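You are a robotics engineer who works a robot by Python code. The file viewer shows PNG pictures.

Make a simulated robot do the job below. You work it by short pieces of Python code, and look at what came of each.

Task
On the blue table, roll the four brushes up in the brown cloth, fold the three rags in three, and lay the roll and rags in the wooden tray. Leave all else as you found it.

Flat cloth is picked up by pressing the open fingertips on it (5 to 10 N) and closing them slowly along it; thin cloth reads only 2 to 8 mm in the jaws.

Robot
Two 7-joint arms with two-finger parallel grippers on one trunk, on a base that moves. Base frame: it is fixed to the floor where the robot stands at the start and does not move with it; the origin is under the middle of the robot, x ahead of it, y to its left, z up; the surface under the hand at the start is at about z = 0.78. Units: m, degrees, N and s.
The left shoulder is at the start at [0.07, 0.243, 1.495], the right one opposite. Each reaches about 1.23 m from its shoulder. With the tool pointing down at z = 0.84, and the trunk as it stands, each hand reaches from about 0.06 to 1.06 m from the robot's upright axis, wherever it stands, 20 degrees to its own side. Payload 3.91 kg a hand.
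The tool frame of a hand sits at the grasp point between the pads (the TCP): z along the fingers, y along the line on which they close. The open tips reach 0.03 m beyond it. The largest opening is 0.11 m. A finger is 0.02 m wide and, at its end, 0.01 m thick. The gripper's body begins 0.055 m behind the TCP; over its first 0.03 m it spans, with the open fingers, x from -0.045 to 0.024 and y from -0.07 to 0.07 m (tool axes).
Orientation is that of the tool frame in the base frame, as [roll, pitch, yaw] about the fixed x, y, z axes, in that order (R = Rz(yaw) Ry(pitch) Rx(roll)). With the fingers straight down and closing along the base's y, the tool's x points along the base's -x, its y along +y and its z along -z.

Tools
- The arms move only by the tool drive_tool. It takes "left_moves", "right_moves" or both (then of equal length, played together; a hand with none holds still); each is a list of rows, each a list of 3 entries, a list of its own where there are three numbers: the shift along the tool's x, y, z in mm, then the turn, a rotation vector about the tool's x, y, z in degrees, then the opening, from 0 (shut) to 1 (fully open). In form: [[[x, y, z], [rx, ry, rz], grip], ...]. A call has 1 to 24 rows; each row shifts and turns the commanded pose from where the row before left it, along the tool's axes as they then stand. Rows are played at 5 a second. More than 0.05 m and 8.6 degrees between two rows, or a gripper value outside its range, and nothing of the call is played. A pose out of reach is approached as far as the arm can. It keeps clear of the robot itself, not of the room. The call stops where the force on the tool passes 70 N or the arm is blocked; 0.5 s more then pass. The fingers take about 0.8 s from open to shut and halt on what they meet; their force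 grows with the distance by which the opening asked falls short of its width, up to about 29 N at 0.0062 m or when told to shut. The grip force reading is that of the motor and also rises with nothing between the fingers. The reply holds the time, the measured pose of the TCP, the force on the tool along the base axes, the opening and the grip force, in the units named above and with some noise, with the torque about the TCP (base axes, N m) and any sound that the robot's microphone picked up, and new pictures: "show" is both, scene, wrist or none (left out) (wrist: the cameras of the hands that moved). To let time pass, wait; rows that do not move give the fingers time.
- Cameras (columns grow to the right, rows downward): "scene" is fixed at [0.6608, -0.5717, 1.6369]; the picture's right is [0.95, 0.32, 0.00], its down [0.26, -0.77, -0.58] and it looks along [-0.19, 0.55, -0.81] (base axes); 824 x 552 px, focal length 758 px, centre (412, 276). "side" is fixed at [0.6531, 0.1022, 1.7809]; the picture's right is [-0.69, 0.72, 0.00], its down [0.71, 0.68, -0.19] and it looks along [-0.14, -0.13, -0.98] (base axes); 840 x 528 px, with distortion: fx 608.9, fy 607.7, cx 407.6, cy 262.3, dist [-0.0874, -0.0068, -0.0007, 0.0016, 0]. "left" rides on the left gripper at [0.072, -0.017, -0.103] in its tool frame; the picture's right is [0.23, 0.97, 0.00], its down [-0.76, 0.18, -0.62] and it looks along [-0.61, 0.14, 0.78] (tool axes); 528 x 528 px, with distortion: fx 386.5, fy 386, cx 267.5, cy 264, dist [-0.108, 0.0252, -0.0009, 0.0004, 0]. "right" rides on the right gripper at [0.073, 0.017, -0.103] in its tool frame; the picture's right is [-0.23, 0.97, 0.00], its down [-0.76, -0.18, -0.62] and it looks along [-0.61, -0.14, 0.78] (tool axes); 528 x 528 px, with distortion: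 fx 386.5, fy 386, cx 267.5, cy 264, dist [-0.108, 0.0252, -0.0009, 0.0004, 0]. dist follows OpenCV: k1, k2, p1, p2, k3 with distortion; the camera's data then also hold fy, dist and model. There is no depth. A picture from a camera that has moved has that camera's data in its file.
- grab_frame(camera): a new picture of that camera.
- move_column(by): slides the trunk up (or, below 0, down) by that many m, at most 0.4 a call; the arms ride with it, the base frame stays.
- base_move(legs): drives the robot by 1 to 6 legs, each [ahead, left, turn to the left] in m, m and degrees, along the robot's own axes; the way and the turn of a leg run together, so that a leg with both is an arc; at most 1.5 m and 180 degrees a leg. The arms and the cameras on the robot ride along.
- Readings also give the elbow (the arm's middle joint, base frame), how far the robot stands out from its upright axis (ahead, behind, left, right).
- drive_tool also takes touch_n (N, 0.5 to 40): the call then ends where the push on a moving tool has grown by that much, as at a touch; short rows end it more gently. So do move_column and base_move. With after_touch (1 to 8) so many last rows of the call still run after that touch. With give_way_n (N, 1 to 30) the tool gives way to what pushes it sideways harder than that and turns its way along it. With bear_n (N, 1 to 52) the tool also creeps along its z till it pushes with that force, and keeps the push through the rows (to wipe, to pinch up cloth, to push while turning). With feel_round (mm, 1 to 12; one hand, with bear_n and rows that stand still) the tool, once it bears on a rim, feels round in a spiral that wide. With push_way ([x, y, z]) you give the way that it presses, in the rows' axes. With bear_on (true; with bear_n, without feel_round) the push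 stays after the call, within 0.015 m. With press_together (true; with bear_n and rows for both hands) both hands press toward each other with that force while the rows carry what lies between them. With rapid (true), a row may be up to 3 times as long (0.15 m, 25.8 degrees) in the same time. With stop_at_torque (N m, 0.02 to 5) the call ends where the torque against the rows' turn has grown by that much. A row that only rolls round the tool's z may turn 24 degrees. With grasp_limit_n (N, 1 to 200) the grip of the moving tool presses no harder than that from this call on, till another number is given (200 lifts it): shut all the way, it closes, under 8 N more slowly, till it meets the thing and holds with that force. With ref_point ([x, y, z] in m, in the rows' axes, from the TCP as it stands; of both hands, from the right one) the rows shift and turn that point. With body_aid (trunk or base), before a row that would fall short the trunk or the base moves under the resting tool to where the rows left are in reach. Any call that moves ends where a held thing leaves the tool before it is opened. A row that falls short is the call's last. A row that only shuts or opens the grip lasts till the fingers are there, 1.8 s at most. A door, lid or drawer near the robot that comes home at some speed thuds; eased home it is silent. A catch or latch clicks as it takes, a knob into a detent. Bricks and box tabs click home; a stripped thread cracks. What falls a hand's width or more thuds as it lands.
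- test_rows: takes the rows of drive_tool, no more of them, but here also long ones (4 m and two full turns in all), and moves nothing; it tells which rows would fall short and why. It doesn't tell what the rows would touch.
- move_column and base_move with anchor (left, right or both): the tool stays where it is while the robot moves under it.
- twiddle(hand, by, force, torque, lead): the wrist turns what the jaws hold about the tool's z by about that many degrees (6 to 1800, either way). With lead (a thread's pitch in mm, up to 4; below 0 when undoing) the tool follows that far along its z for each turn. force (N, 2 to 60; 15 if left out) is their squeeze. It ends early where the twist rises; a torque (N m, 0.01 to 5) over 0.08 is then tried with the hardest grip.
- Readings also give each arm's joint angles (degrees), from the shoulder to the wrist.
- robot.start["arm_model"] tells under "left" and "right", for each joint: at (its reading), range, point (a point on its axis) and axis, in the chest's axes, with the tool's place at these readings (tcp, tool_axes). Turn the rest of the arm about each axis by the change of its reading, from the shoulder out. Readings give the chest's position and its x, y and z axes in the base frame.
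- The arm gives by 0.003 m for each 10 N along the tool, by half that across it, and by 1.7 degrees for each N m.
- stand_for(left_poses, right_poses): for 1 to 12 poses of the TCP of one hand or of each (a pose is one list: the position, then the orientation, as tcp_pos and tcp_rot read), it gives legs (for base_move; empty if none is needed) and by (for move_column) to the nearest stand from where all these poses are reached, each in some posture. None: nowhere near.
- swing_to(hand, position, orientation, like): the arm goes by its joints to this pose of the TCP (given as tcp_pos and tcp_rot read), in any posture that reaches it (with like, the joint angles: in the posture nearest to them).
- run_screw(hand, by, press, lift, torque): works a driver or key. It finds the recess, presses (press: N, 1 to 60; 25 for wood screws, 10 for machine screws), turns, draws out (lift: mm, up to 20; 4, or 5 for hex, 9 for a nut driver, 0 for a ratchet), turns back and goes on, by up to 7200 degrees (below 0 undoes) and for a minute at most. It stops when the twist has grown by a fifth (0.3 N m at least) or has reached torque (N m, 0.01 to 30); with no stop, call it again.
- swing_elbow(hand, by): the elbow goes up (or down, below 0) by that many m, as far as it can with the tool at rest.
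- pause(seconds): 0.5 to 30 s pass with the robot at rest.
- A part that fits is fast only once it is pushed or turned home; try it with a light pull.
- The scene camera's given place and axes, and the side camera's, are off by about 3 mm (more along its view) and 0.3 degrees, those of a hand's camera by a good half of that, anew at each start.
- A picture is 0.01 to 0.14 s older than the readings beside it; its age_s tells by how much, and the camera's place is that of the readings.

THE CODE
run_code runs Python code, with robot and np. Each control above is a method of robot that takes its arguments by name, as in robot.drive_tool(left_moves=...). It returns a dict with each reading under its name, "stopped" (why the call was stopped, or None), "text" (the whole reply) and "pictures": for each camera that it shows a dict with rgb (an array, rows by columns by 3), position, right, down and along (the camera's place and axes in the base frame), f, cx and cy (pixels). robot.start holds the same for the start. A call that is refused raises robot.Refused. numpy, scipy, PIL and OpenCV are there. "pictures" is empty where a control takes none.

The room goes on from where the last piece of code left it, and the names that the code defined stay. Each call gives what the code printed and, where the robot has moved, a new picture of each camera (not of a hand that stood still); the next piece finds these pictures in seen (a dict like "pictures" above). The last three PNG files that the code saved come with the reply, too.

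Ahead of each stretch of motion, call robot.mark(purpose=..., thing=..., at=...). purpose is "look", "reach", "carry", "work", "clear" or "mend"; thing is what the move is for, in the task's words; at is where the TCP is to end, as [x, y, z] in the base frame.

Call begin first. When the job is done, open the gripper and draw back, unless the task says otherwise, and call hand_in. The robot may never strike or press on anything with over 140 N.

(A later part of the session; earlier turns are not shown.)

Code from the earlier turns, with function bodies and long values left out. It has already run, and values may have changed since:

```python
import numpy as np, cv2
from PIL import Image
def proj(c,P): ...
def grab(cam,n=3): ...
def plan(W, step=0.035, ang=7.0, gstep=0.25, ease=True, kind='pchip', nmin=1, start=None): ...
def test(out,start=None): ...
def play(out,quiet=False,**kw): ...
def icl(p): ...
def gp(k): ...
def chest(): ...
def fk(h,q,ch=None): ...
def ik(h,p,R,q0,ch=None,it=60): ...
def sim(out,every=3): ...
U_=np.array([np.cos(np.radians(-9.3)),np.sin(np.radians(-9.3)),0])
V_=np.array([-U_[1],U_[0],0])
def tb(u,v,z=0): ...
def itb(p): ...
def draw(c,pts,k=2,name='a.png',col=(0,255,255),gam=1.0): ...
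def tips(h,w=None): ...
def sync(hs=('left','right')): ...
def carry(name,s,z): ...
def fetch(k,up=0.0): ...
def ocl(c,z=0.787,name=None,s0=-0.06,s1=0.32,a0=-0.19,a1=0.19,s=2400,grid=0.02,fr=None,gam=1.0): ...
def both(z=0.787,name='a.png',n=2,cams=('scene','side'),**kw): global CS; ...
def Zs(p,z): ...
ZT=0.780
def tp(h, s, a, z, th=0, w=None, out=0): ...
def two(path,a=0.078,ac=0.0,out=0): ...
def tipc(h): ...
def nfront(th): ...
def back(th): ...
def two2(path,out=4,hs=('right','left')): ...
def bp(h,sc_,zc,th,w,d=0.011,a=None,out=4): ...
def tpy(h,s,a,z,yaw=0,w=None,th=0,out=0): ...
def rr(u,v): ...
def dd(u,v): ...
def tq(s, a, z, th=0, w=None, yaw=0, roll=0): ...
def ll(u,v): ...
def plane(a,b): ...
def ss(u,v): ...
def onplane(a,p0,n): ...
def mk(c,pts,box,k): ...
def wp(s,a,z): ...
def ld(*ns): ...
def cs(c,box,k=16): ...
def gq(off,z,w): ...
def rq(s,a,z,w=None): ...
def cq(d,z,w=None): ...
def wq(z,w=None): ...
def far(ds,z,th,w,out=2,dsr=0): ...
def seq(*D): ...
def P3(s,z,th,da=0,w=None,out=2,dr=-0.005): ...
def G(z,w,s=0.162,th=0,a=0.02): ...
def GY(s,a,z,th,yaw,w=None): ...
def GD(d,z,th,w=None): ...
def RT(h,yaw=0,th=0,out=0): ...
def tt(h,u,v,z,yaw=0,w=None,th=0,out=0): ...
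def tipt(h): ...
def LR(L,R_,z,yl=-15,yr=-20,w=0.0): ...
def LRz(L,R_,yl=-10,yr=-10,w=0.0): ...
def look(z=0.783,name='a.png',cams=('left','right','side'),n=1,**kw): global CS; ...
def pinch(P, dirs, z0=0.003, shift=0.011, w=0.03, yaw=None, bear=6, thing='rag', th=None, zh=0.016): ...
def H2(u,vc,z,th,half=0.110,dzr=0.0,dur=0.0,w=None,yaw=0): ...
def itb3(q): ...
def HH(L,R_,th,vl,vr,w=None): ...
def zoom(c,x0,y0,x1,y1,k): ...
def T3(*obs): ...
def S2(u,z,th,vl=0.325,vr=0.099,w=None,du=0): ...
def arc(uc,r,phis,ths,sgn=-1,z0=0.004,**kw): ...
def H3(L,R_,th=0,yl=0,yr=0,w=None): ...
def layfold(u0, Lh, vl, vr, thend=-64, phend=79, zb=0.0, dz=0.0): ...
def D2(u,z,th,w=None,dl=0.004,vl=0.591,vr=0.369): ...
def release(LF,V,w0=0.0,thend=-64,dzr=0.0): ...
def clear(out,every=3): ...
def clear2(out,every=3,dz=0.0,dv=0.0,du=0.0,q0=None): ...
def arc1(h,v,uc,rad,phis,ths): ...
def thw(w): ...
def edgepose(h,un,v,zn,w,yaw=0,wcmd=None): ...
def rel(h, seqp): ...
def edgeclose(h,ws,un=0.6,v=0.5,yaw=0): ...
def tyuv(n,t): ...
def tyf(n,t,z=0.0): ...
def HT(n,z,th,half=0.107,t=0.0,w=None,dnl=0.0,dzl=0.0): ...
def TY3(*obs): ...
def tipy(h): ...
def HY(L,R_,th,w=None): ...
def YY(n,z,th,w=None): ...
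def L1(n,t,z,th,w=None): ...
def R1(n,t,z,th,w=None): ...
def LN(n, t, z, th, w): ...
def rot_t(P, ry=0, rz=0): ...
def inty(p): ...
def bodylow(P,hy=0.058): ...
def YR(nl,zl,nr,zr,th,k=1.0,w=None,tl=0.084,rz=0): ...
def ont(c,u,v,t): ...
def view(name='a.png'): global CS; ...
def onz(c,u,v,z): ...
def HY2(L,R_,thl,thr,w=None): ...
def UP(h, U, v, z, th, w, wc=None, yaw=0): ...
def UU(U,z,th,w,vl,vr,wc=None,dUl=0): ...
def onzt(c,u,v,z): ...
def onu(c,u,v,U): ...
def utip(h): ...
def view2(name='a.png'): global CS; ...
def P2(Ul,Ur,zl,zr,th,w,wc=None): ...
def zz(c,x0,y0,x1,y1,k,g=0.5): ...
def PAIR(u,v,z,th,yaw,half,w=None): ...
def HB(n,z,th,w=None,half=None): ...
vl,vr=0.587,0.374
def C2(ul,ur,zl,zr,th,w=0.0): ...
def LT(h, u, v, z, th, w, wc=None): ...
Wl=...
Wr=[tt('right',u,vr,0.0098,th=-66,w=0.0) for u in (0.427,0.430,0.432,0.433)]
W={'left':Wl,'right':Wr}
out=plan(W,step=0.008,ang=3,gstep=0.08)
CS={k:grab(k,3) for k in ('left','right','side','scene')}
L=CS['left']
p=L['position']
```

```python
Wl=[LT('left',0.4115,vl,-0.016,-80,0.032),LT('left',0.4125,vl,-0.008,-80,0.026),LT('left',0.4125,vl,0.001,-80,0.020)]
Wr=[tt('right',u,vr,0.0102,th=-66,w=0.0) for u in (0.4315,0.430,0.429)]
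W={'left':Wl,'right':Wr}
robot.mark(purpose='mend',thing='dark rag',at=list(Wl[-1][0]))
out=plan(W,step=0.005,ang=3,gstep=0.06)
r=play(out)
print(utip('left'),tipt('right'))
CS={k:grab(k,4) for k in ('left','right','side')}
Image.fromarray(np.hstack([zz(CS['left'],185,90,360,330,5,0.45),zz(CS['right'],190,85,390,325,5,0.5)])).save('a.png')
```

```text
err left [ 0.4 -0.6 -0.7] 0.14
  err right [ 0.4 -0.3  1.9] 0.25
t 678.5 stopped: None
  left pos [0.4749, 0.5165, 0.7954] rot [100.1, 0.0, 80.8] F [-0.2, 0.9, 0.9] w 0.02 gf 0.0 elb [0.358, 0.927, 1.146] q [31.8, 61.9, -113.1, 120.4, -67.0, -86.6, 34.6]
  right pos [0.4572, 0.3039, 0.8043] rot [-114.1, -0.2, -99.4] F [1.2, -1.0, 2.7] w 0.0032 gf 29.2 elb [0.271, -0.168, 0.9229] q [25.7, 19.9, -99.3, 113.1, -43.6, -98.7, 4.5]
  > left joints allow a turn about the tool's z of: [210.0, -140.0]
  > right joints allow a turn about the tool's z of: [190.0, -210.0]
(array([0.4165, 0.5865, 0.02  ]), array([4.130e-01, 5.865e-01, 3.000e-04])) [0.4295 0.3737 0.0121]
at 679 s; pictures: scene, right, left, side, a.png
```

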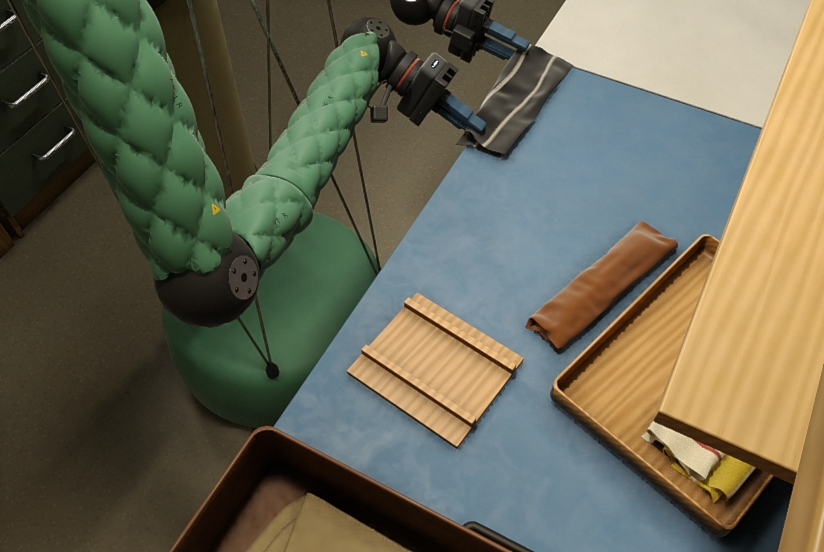

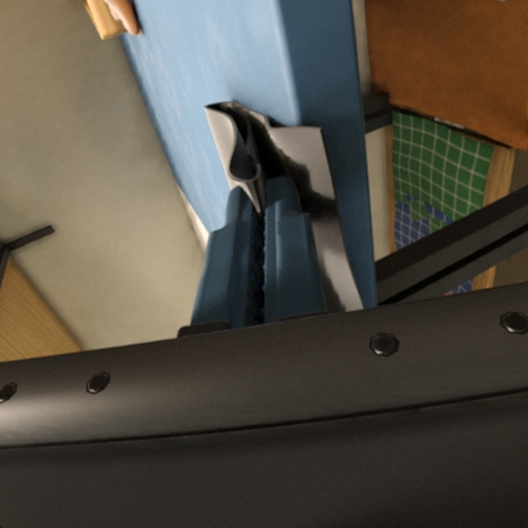

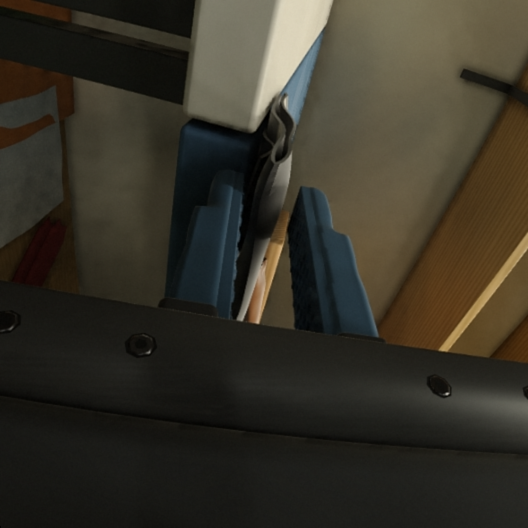

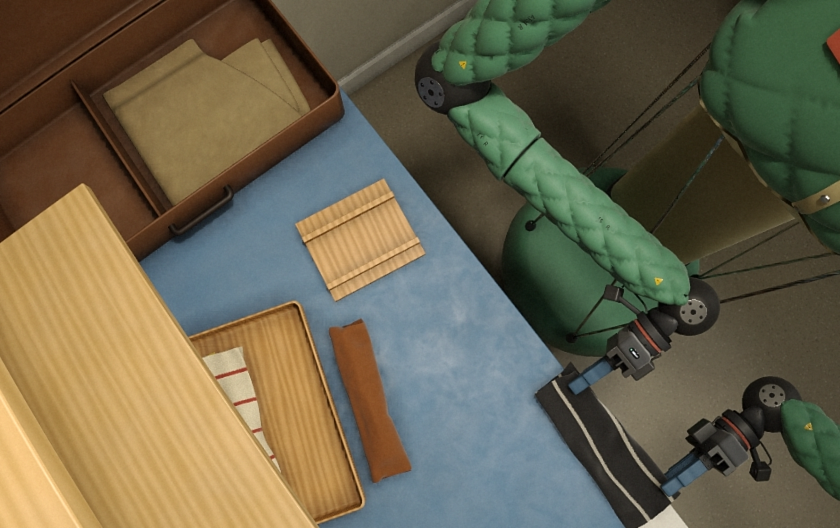

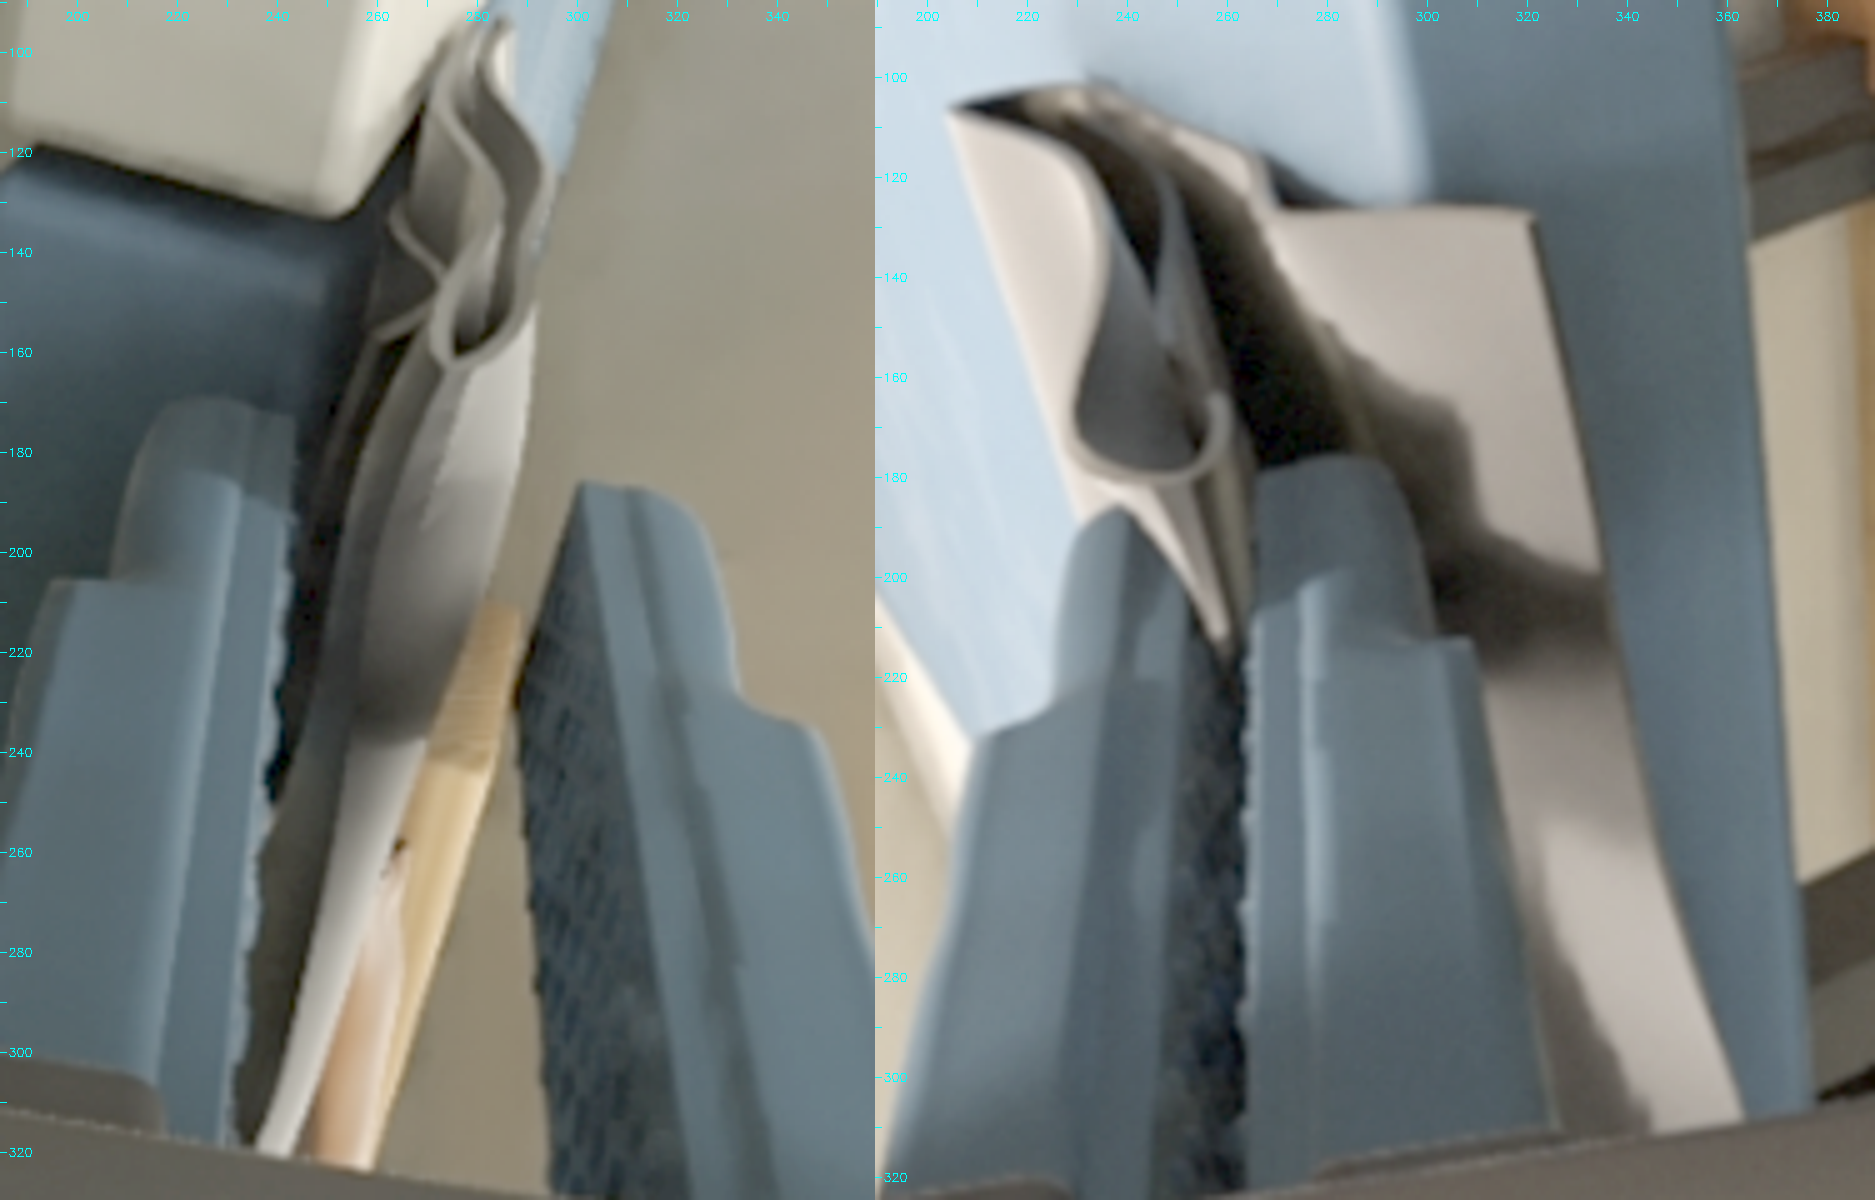

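```python
vr=0.376
Lc=LT('left',0.412,vl,0.002,-80,0.0035,0.0)
Wl=[LT('left',0.4123,vl,0.0015,-80,0.008,0.005)]+[Lc]*6
Wr=[LT('right',0.429,0.374,0.0125,-67,0.016),LT('right',0.426,0.350,0.013,-70,0.024),LT('right',0.413,0.327,0.012,-75,0.032),LT('right',0.407,0.326,-0.002,-78,0.036),LT('right',0.408,0.338,-0.019,-80,0.040),LT('right',0.411,vr-0.002,-0.019,-80,0.040),LT('right',0.413,vr,-0.001,-80,0.021)]
W={'left':Wl,'right':Wr}
robot.mark(purpose='mend',thing='dark rag',at=list(Wr[-1][0]))
out=plan(W,step=0.012,ang=4,gstep=0.06)
print(len(out['left'])); test(out)
r=play(out)
print(utip('left'),utip('right'))
CS={k:grab(k,4) for k in ('left','right','side','scene')}
Image.fromarray(np.hstack([zz(CS['left'],185,90,360,330,5,0.45),zz(CS['right'],170,85,370,325,5,0.5)])).save('a.png')
Image.fromarray(np.vstack([ocl(CS[k],0.784,s0=0.37,s1=0.51,a0=0.32,a1=0.64,s=4000,fr=tb,gam=0.6,grid=0.01) for k in ('side','scene')])).save('c.png')
```

```text
17
every row is in reach
  err left [ 0.3 -0.6  0.1] 0.3
  err right [ 0.2 -0.8  1. ] 0.44
t 682.4 stopped: None
  left pos [0.4729, 0.5168, 0.789] rot [100.2, 0.2, 80.8] F [0.0, 0.8, 1.0] w 0.003 gf 28.9 elb [0.357, 0.925, 1.142] q [31.4, 61.5, -113.0, 119.7, -67.0, -86.6, 35.1]
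  right pos [0.4412, 0.308, 0.7955] rot [-100.3, -0.3, -99.4] F [0.8, -0.9, 1.6] w 0.0202 gf 0.0 elb [0.256, -0.157, 0.913] q [23.8, 18.9, -102.5, 107.8, -59.5, -100.0, 7.2]
  > left joints allow a turn about the tool's z of: [210.0, -140.0]
  > right joints allow a turn about the tool's z of: [170.0, -190.0]
(array([0.413 , 0.5865, 0.0052]), array([0.4124, 0.5865, 0.0022])) (array([0.4169, 0.3752, 0.0201]), array([4.133e-01, 3.751e-01, 2.000e-04]))
at 682 s; pictures: scene, right, left, side, a.png, c.png
```

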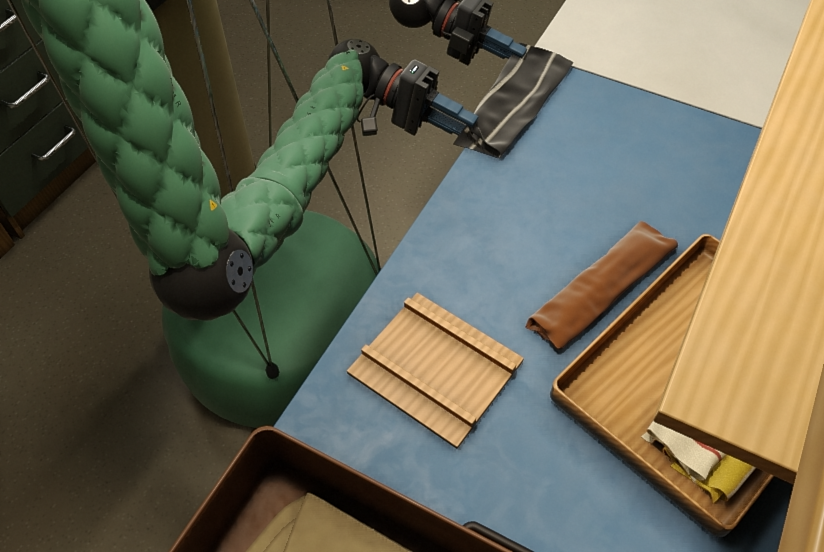

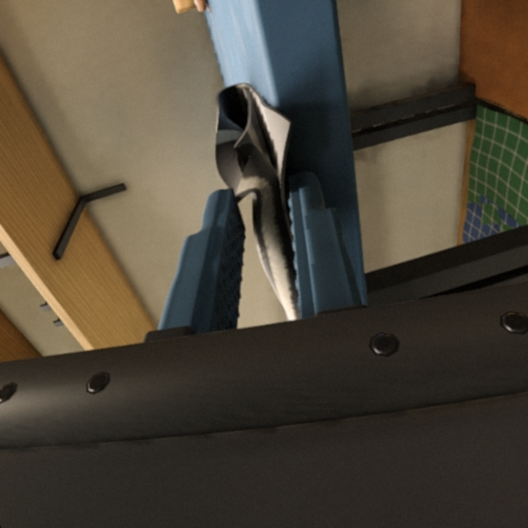

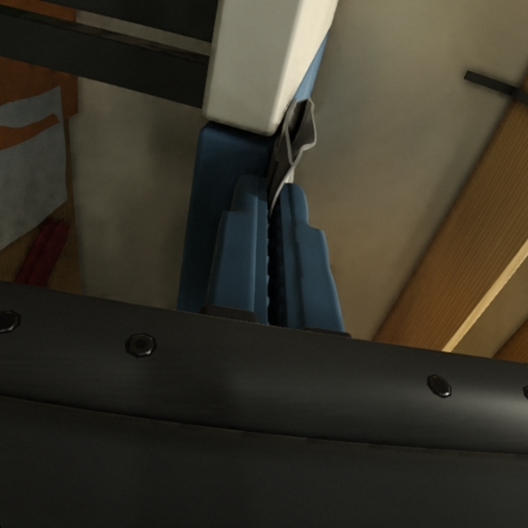

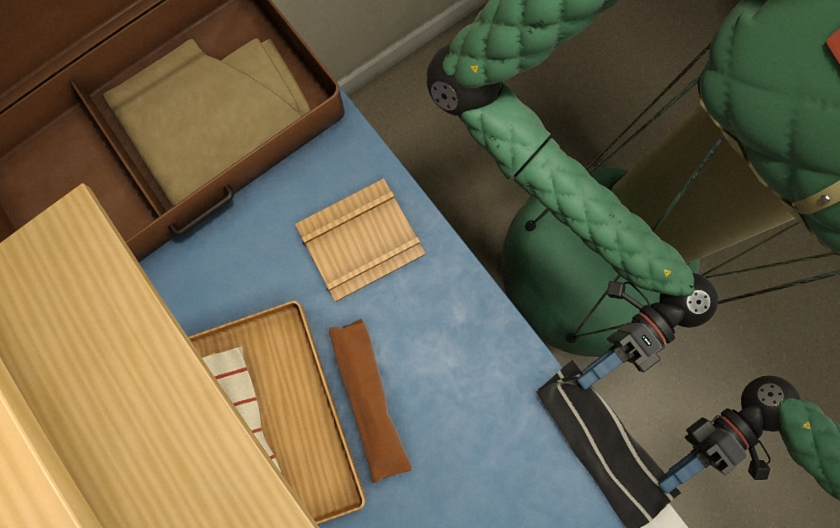

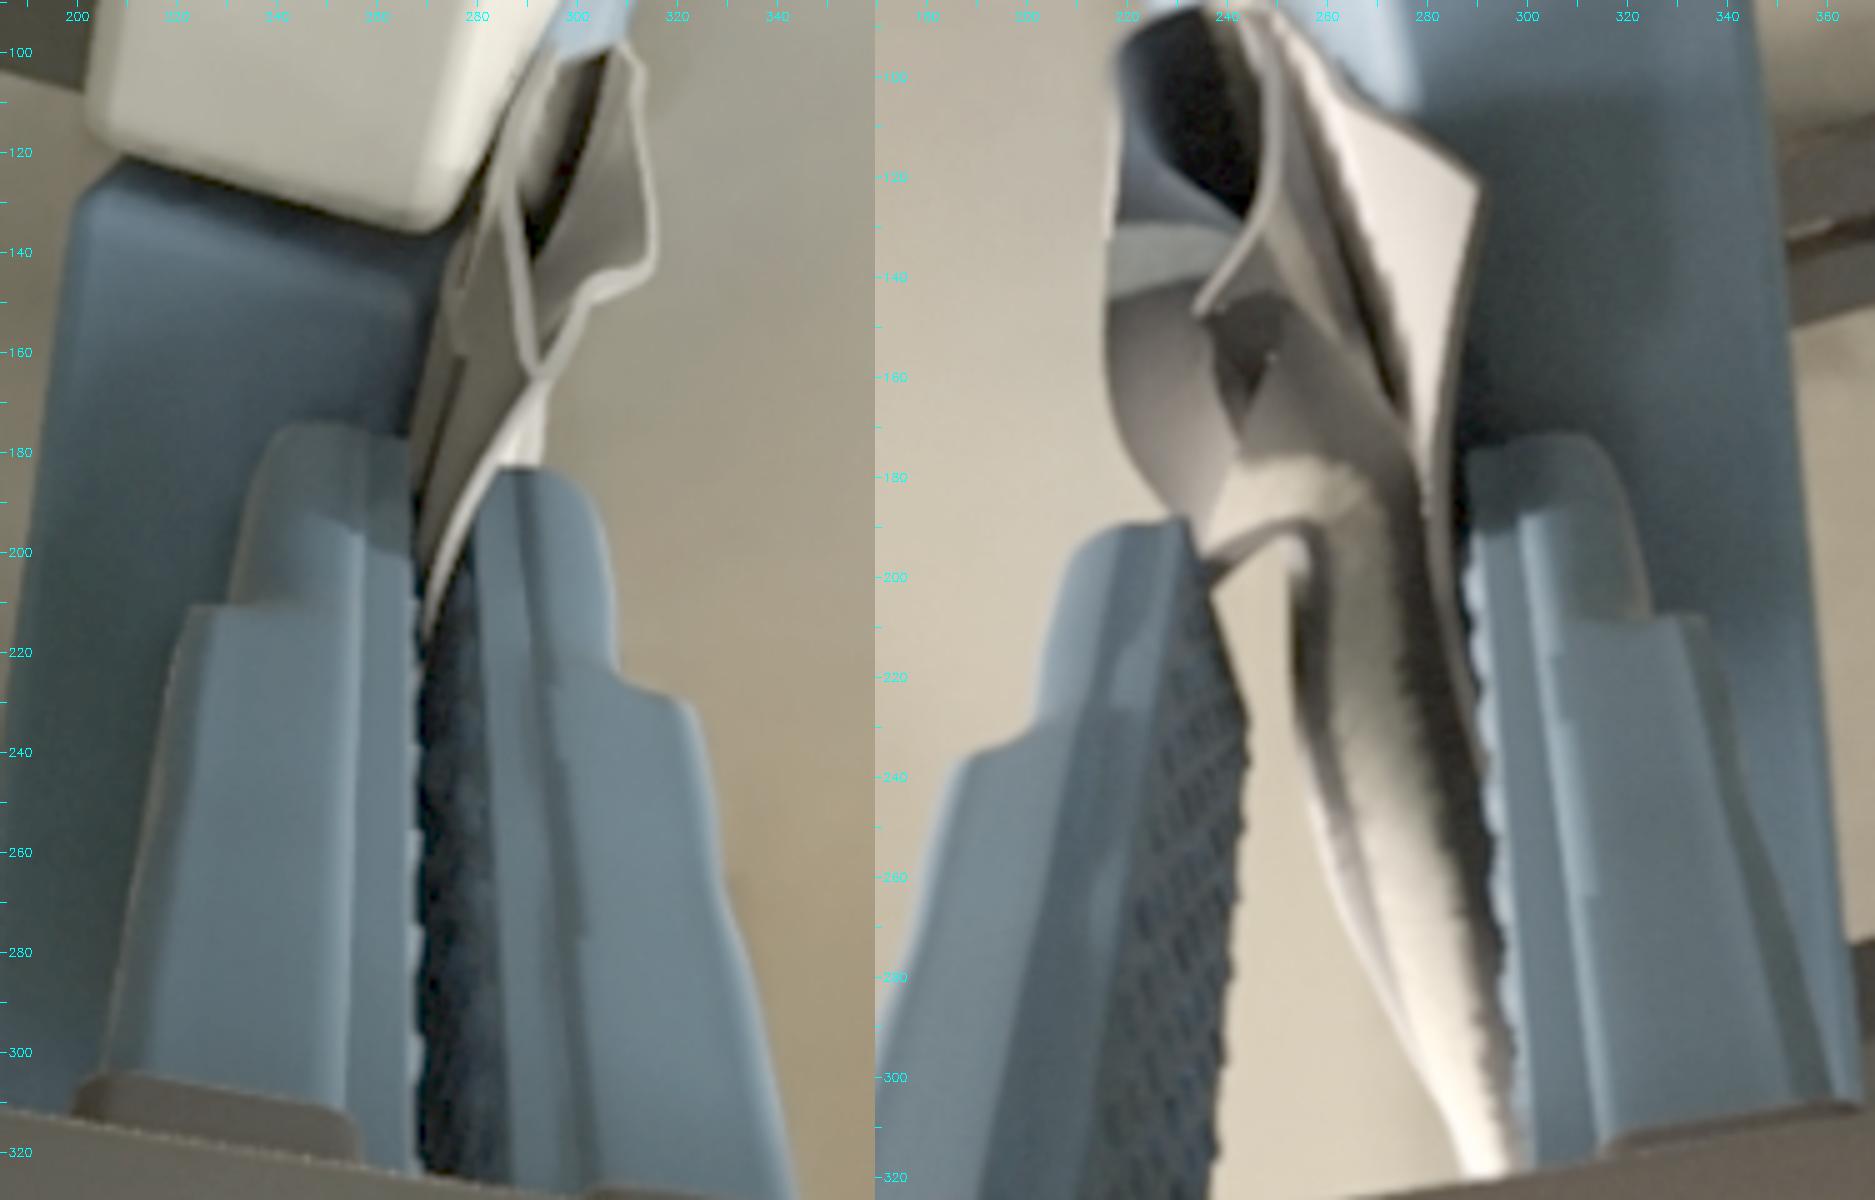

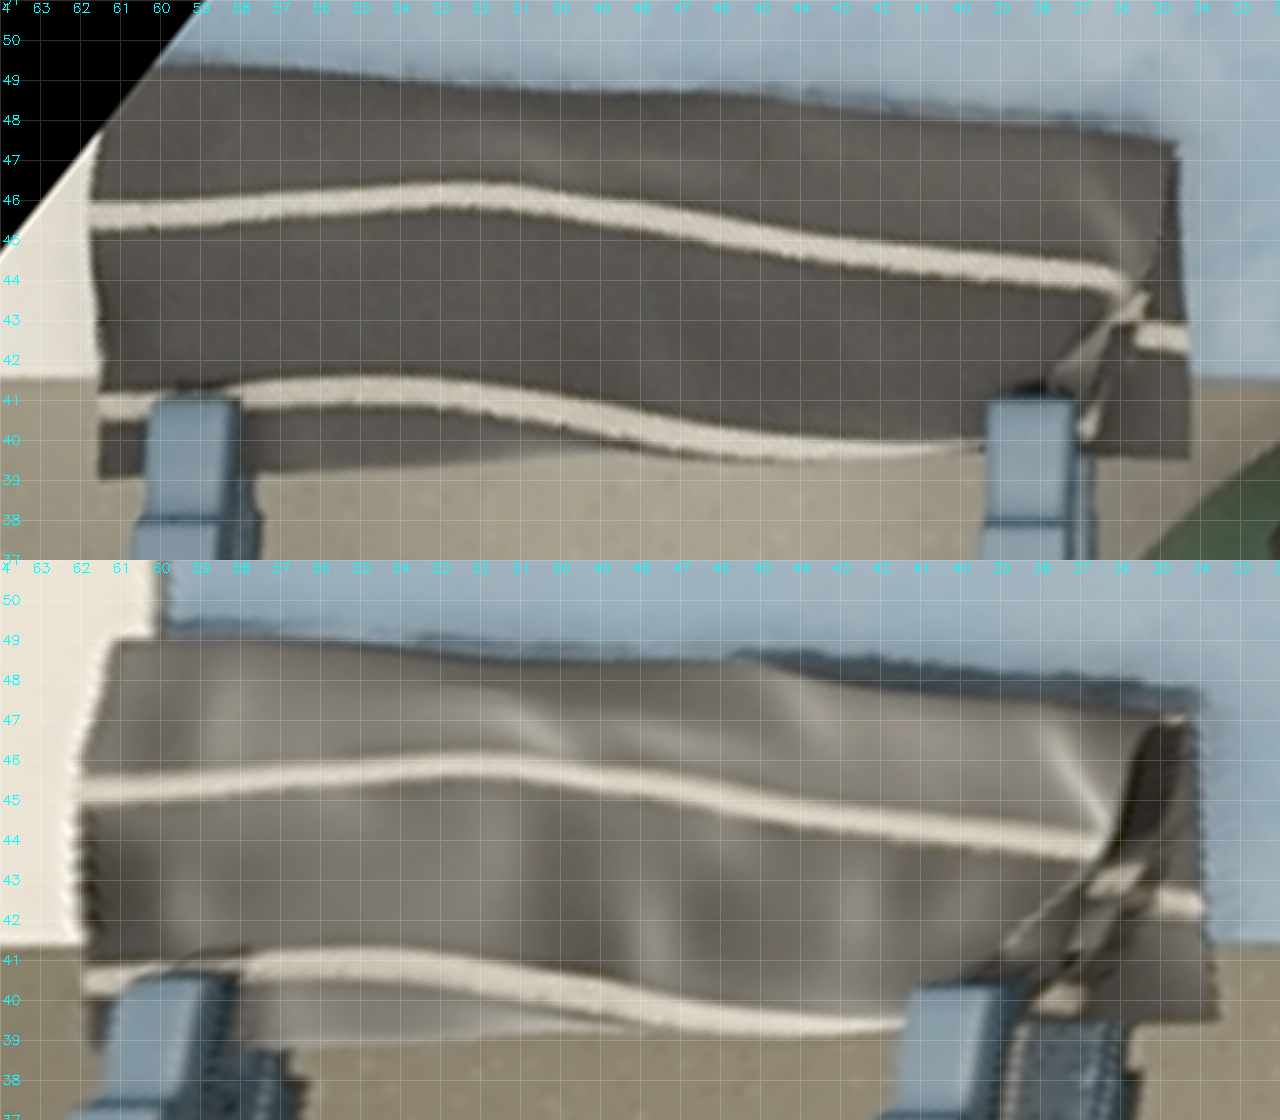

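```python
W={'right':[LT('right',0.413,vr-0.003,-0.001,-80,0.042)]}
robot.mark(purpose='mend',thing='dark rag',at=list(W['right'][-1][0]))
out=plan(W,step=0.004,gstep=0.05)
r=play(out)
print(utip('right'))
def dv():
    global CS
    CS={k:grab(k,4) for k in ('right','side','scene')}
    a=zz(CS['right'],160,60,380,325,4,0.5)
    b=np.vstack([ocl(CS[k],0.784,s0=0.37,s1=0.5025,a0=0.31,a1=0.51,s=4000,fr=tb,gam=0.6,grid=0.01) for k in ('side','scene')])
    Image.fromarray(np.hstack([a,b[:a.shape[0]]])).save('a.png')
dv()
```

```text
err right [ 0.  -0.3  0.9] 0.32
t 684.4 stopped: None
  right pos [0.4423, 0.3052, 0.8058] rot [-100.0, 0.3, -99.4] F [1.0, -0.8, 1.3] w 0.0423 gf 0.1 elb [0.247, -0.162, 0.912] q [22.8, 19.6, -100.9, 109.0, -60.6, -99.1, 6.3]
  > right joints allow a turn about the tool's z of: [170.0, -190.0]
(array([0.4204, 0.3725, 0.0414]), array([ 4.130e-01,  3.728e-01, -2.000e-04]))
at 684 s; pictures: scene, right, side, a.png
```

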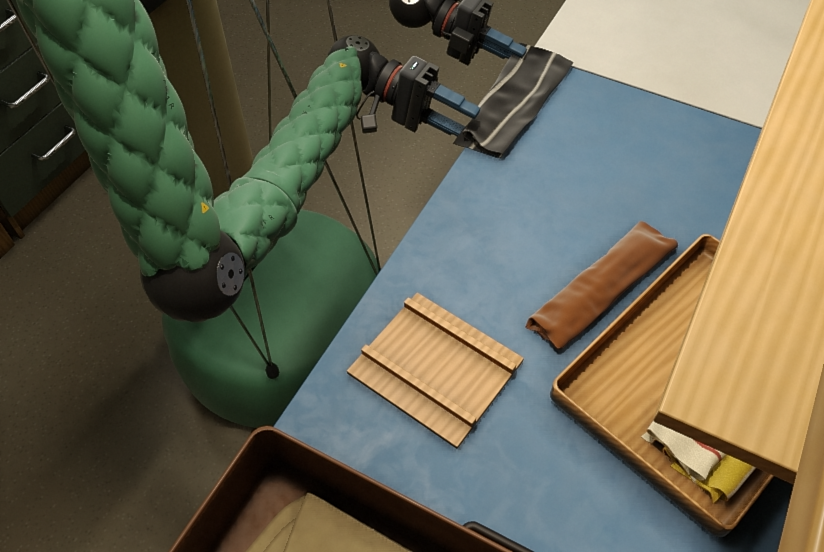

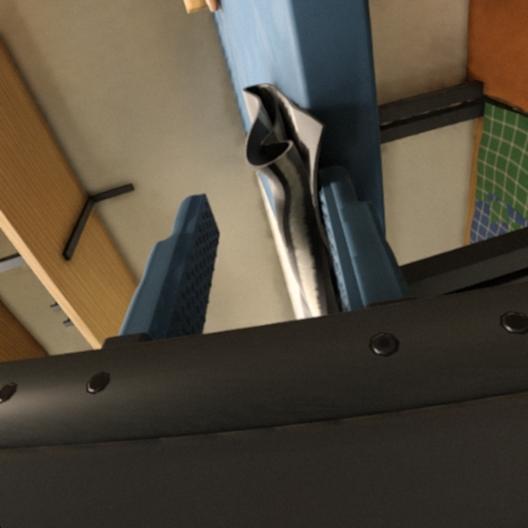

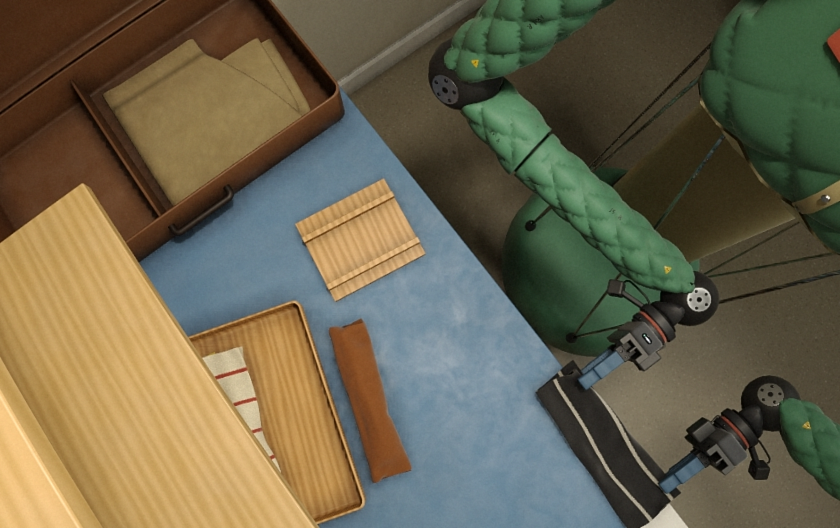

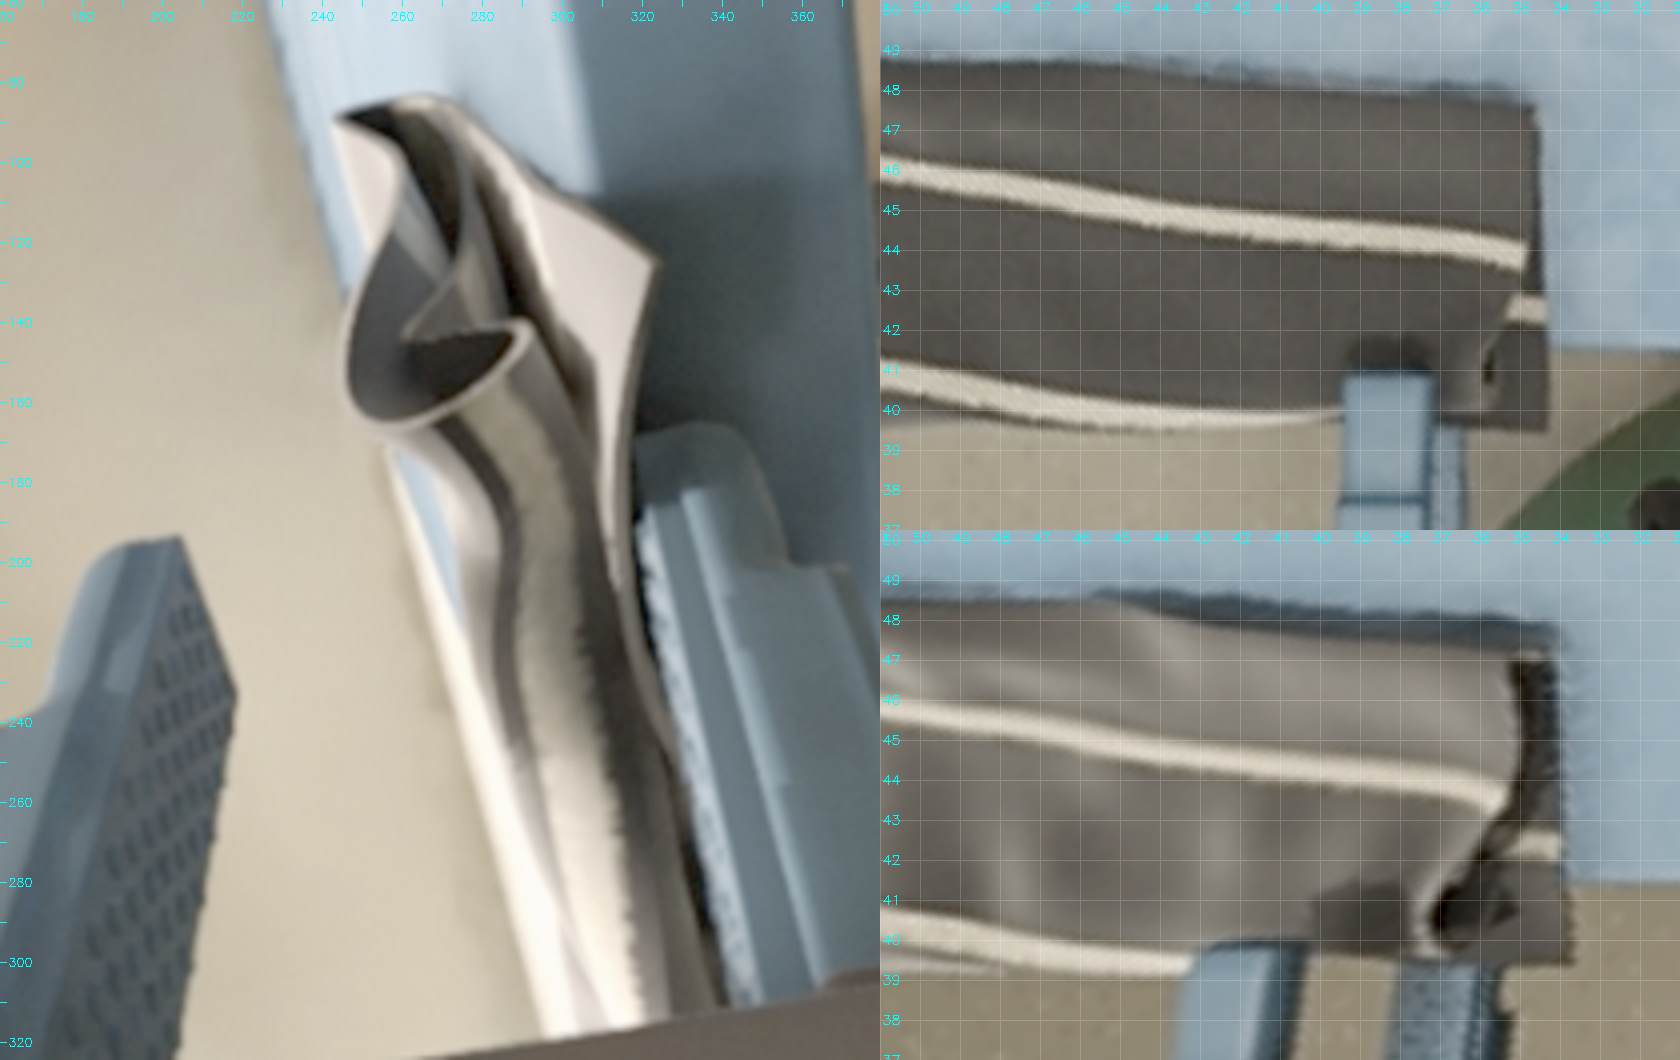

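```python
vr=0.379
W={'right':[LT('right',0.413,vr,-0.001,-80,0.030),LT('right',0.413,vr,0.0,-80,0.012),LT('right',0.4127,vr,0.001,-80,0.0035,0.0)]}
robot.mark(purpose='work',thing='dark rag',at=list(W['right'][-1][0]))
out=plan(W,step=0.004,gstep=0.06)
out['right'].append(out['right'][-1])
r=play(out)
print(utip('right'),r['left_grip_width'])
dv()
```

```text
err right [ 0.4 -0.6  1.2] 0.2
t 686.5 stopped: None
  right pos [0.4401, 0.3114, 0.7891] rot [-100.2, 0.0, -99.3] F [1.2, -0.9, 2.6] w 0.0036 gf 26.4 elb [0.243, -0.154, 0.908] q [22.0, 18.8, -100.9, 106.7, -60.9, -98.5, 7.3]
  > right joints allow a turn about the tool's z of: [170.0, -190.0]
(array([0.4138, 0.3784, 0.0056]), array([0.4132, 0.3784, 0.002 ])) 0.003
at 687 s; pictures: scene, right, side, a.png
```

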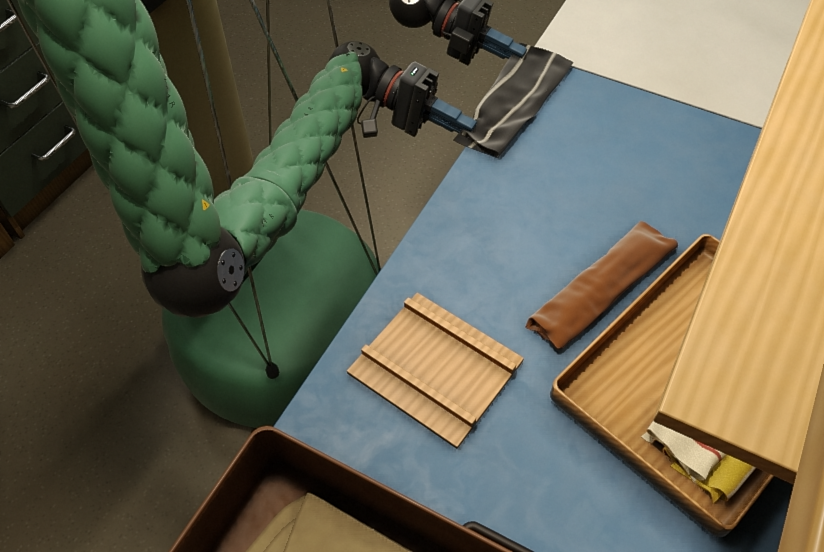

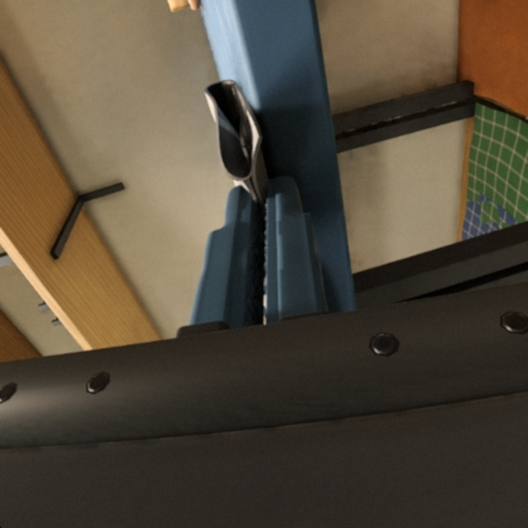

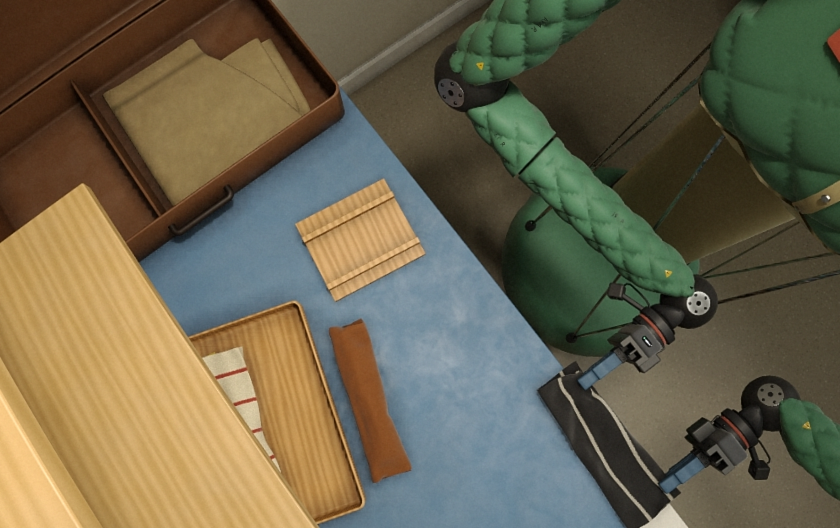

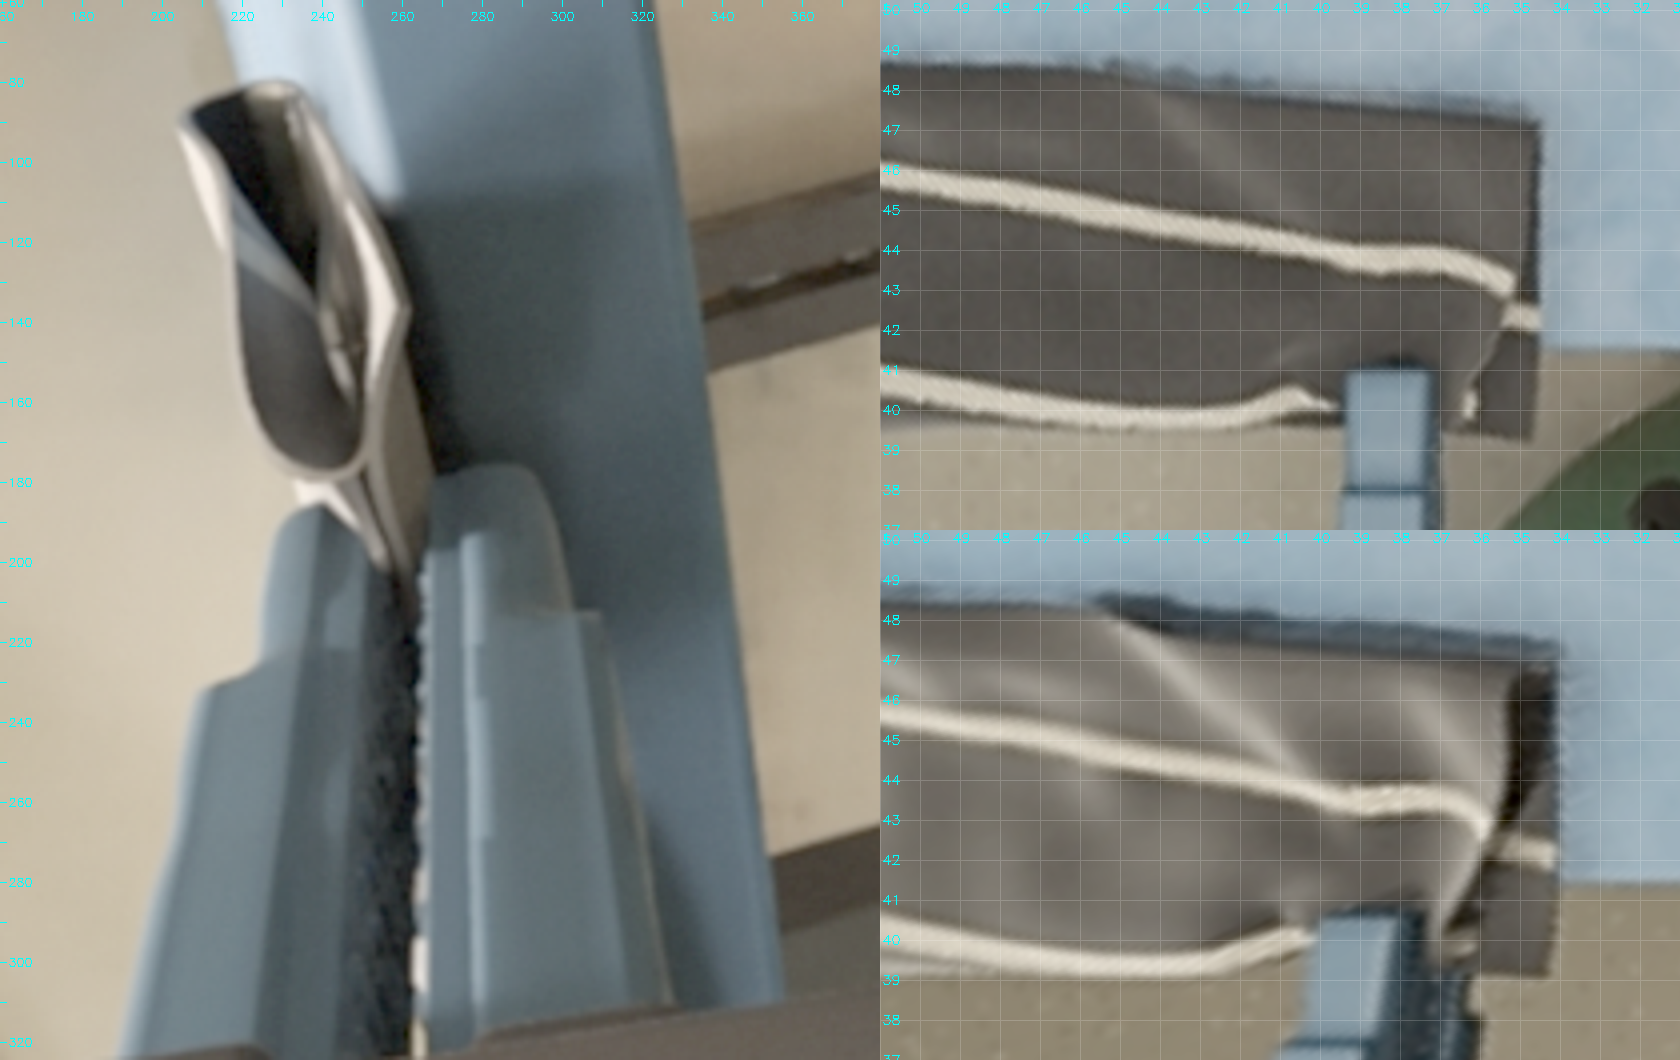

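```python
print(tipt('left'),tipt('right'))
hf=0.1043
W=seq(PAIR(0.418,0.482,0.03,-77,0,hf,0.0),PAIR(0.445,0.465,0.095,-71,-1,hf,0.0),PAIR(0.56,0.33,0.132,-63,-6,hf,0.0),HT(0.06,0.128,-57,half=hf-0.001,t=0.01,w=0.0),HT(0.142,0.108,-55,half=hf-0.001,t=0.001,w=0.0))
out=plan(W,step=0.03)
print(len(out['left']))
clear2(out,every=3); test(out)
```

```text
[0.4128 0.5864 0.0036] [0.4135 0.3784 0.0038]
25
left 0 elb [0.199 0.98  1.153] wr [0.2   0.587 0.843] dmin 0.588 s 0.05 [  33.   63. -113.  122.  -64.  -85.   34.] 0.0
left 3 elb [0.201 1.002 1.201] wr [0.239 0.573 0.947] dmin 0.57 s 0.6 [  39.   68. -110.  133.  -52.  -78.   24.] 0.0
left 6 elb [0.249 0.98  1.188] wr [0.298 0.524 0.989] dmin 0.51 s 0.875 [  45.   63. -107.  135.  -38.  -76.   16.] 0.0
left 9 elb [0.32  0.934 1.165] wr [0.369 0.46  1.011] dmin 0.436 s 1.0 [  50.   54. -103.  132.  -25.  -76.   10.] 0.0
left 12 elb [0.377 0.889 1.159] wr [0.441 0.413 1.017] dmin 0.366 s 1.0 [  54.   47. -101.  125.  -16.  -72.    6.] 0.0
left 15 elb [0.427 0.843 1.163] wr [0.52  0.372 1.021] dmin 0.291 s 1.0 [  58.   41. -100.  117.   -9.  -65.    2.] 0.0
left 18 elb [0.472 0.794 1.173] wr [0.601 0.334 1.025] dmin 0.216 s 1.0 [ 62.  34. -99. 107.  -2. -58.  -1.] 0.0
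left 21 elb [0.51  0.737 1.183] wr [0.682 0.294 1.027] dmin 0.15 s 1.0 [ 65.  28. -98.  96.   5. -52.  -5.] 0.0
left 24 elb [0.531 0.691 1.184] wr [0.741 0.27  1.014] dmin 0.123 s 0.85 [ 66.  22. -99.  85.  10. -47.  -7.] 0.0
right 0 elb [ 0.265 -0.113  0.913] wr [0.2   0.379 0.843] dmin 0.567 s 0.0 [  23.   19. -100.  109.  -58.  -98.    6.] 0.0
right 3 elb [ 0.286 -0.133  0.929] wr [0.235 0.364 0.947] dmin 0.542 s 0.0 [  25.   22.  -94.  120.  -48. -100.   -3.] 0.0
right 6 elb [ 0.299 -0.184  0.956] wr [0.287 0.315 0.989] dmin 0.52 s 0.1 [ 27.  27. -89. 125. -39. -99.  -4.] 0.0
right 9 elb [ 0.304 -0.246  0.995] wr [0.348 0.252 1.011] dmin 0.456 s 1.0 [ 29.  35. -83. 128. -30. -95.  -3.] 0.0
right 12 elb [ 0.308 -0.282  1.025] wr [0.409 0.208 1.017] dmin 0.396 s 1.0 [ 31.  39. -78. 126. -23. -91.  -2.] 0.0
right 15 elb [ 0.316 -0.303  1.049] wr [0.475 0.171 1.021] dmin 0.332 s 1.0 [ 34.  42. -74. 122. -16. -88.  -1.] 0.0
right 18 elb [ 0.328 -0.314  1.069] wr [0.545 0.135 1.025] dmin 0.266 s 1.0 [ 36.  43. -71. 116. -10. -84.  -1.] 0.0
right 21 elb [ 0.345 -0.317  1.087] wr [0.62  0.097 1.027] dmin 0.199 s 1.0 [ 39.  44. -68. 109.  -4. -77.  -4.] 0.0
right 24 elb [ 0.362 -0.307  1.092] wr [0.68  0.072 1.014] dmin 0.162 s 1.0 [ 42.  42. -68. 100.  -1. -71.  -6.] 0.0
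every row is in reach
at 687 s; pictures: scene, side
```

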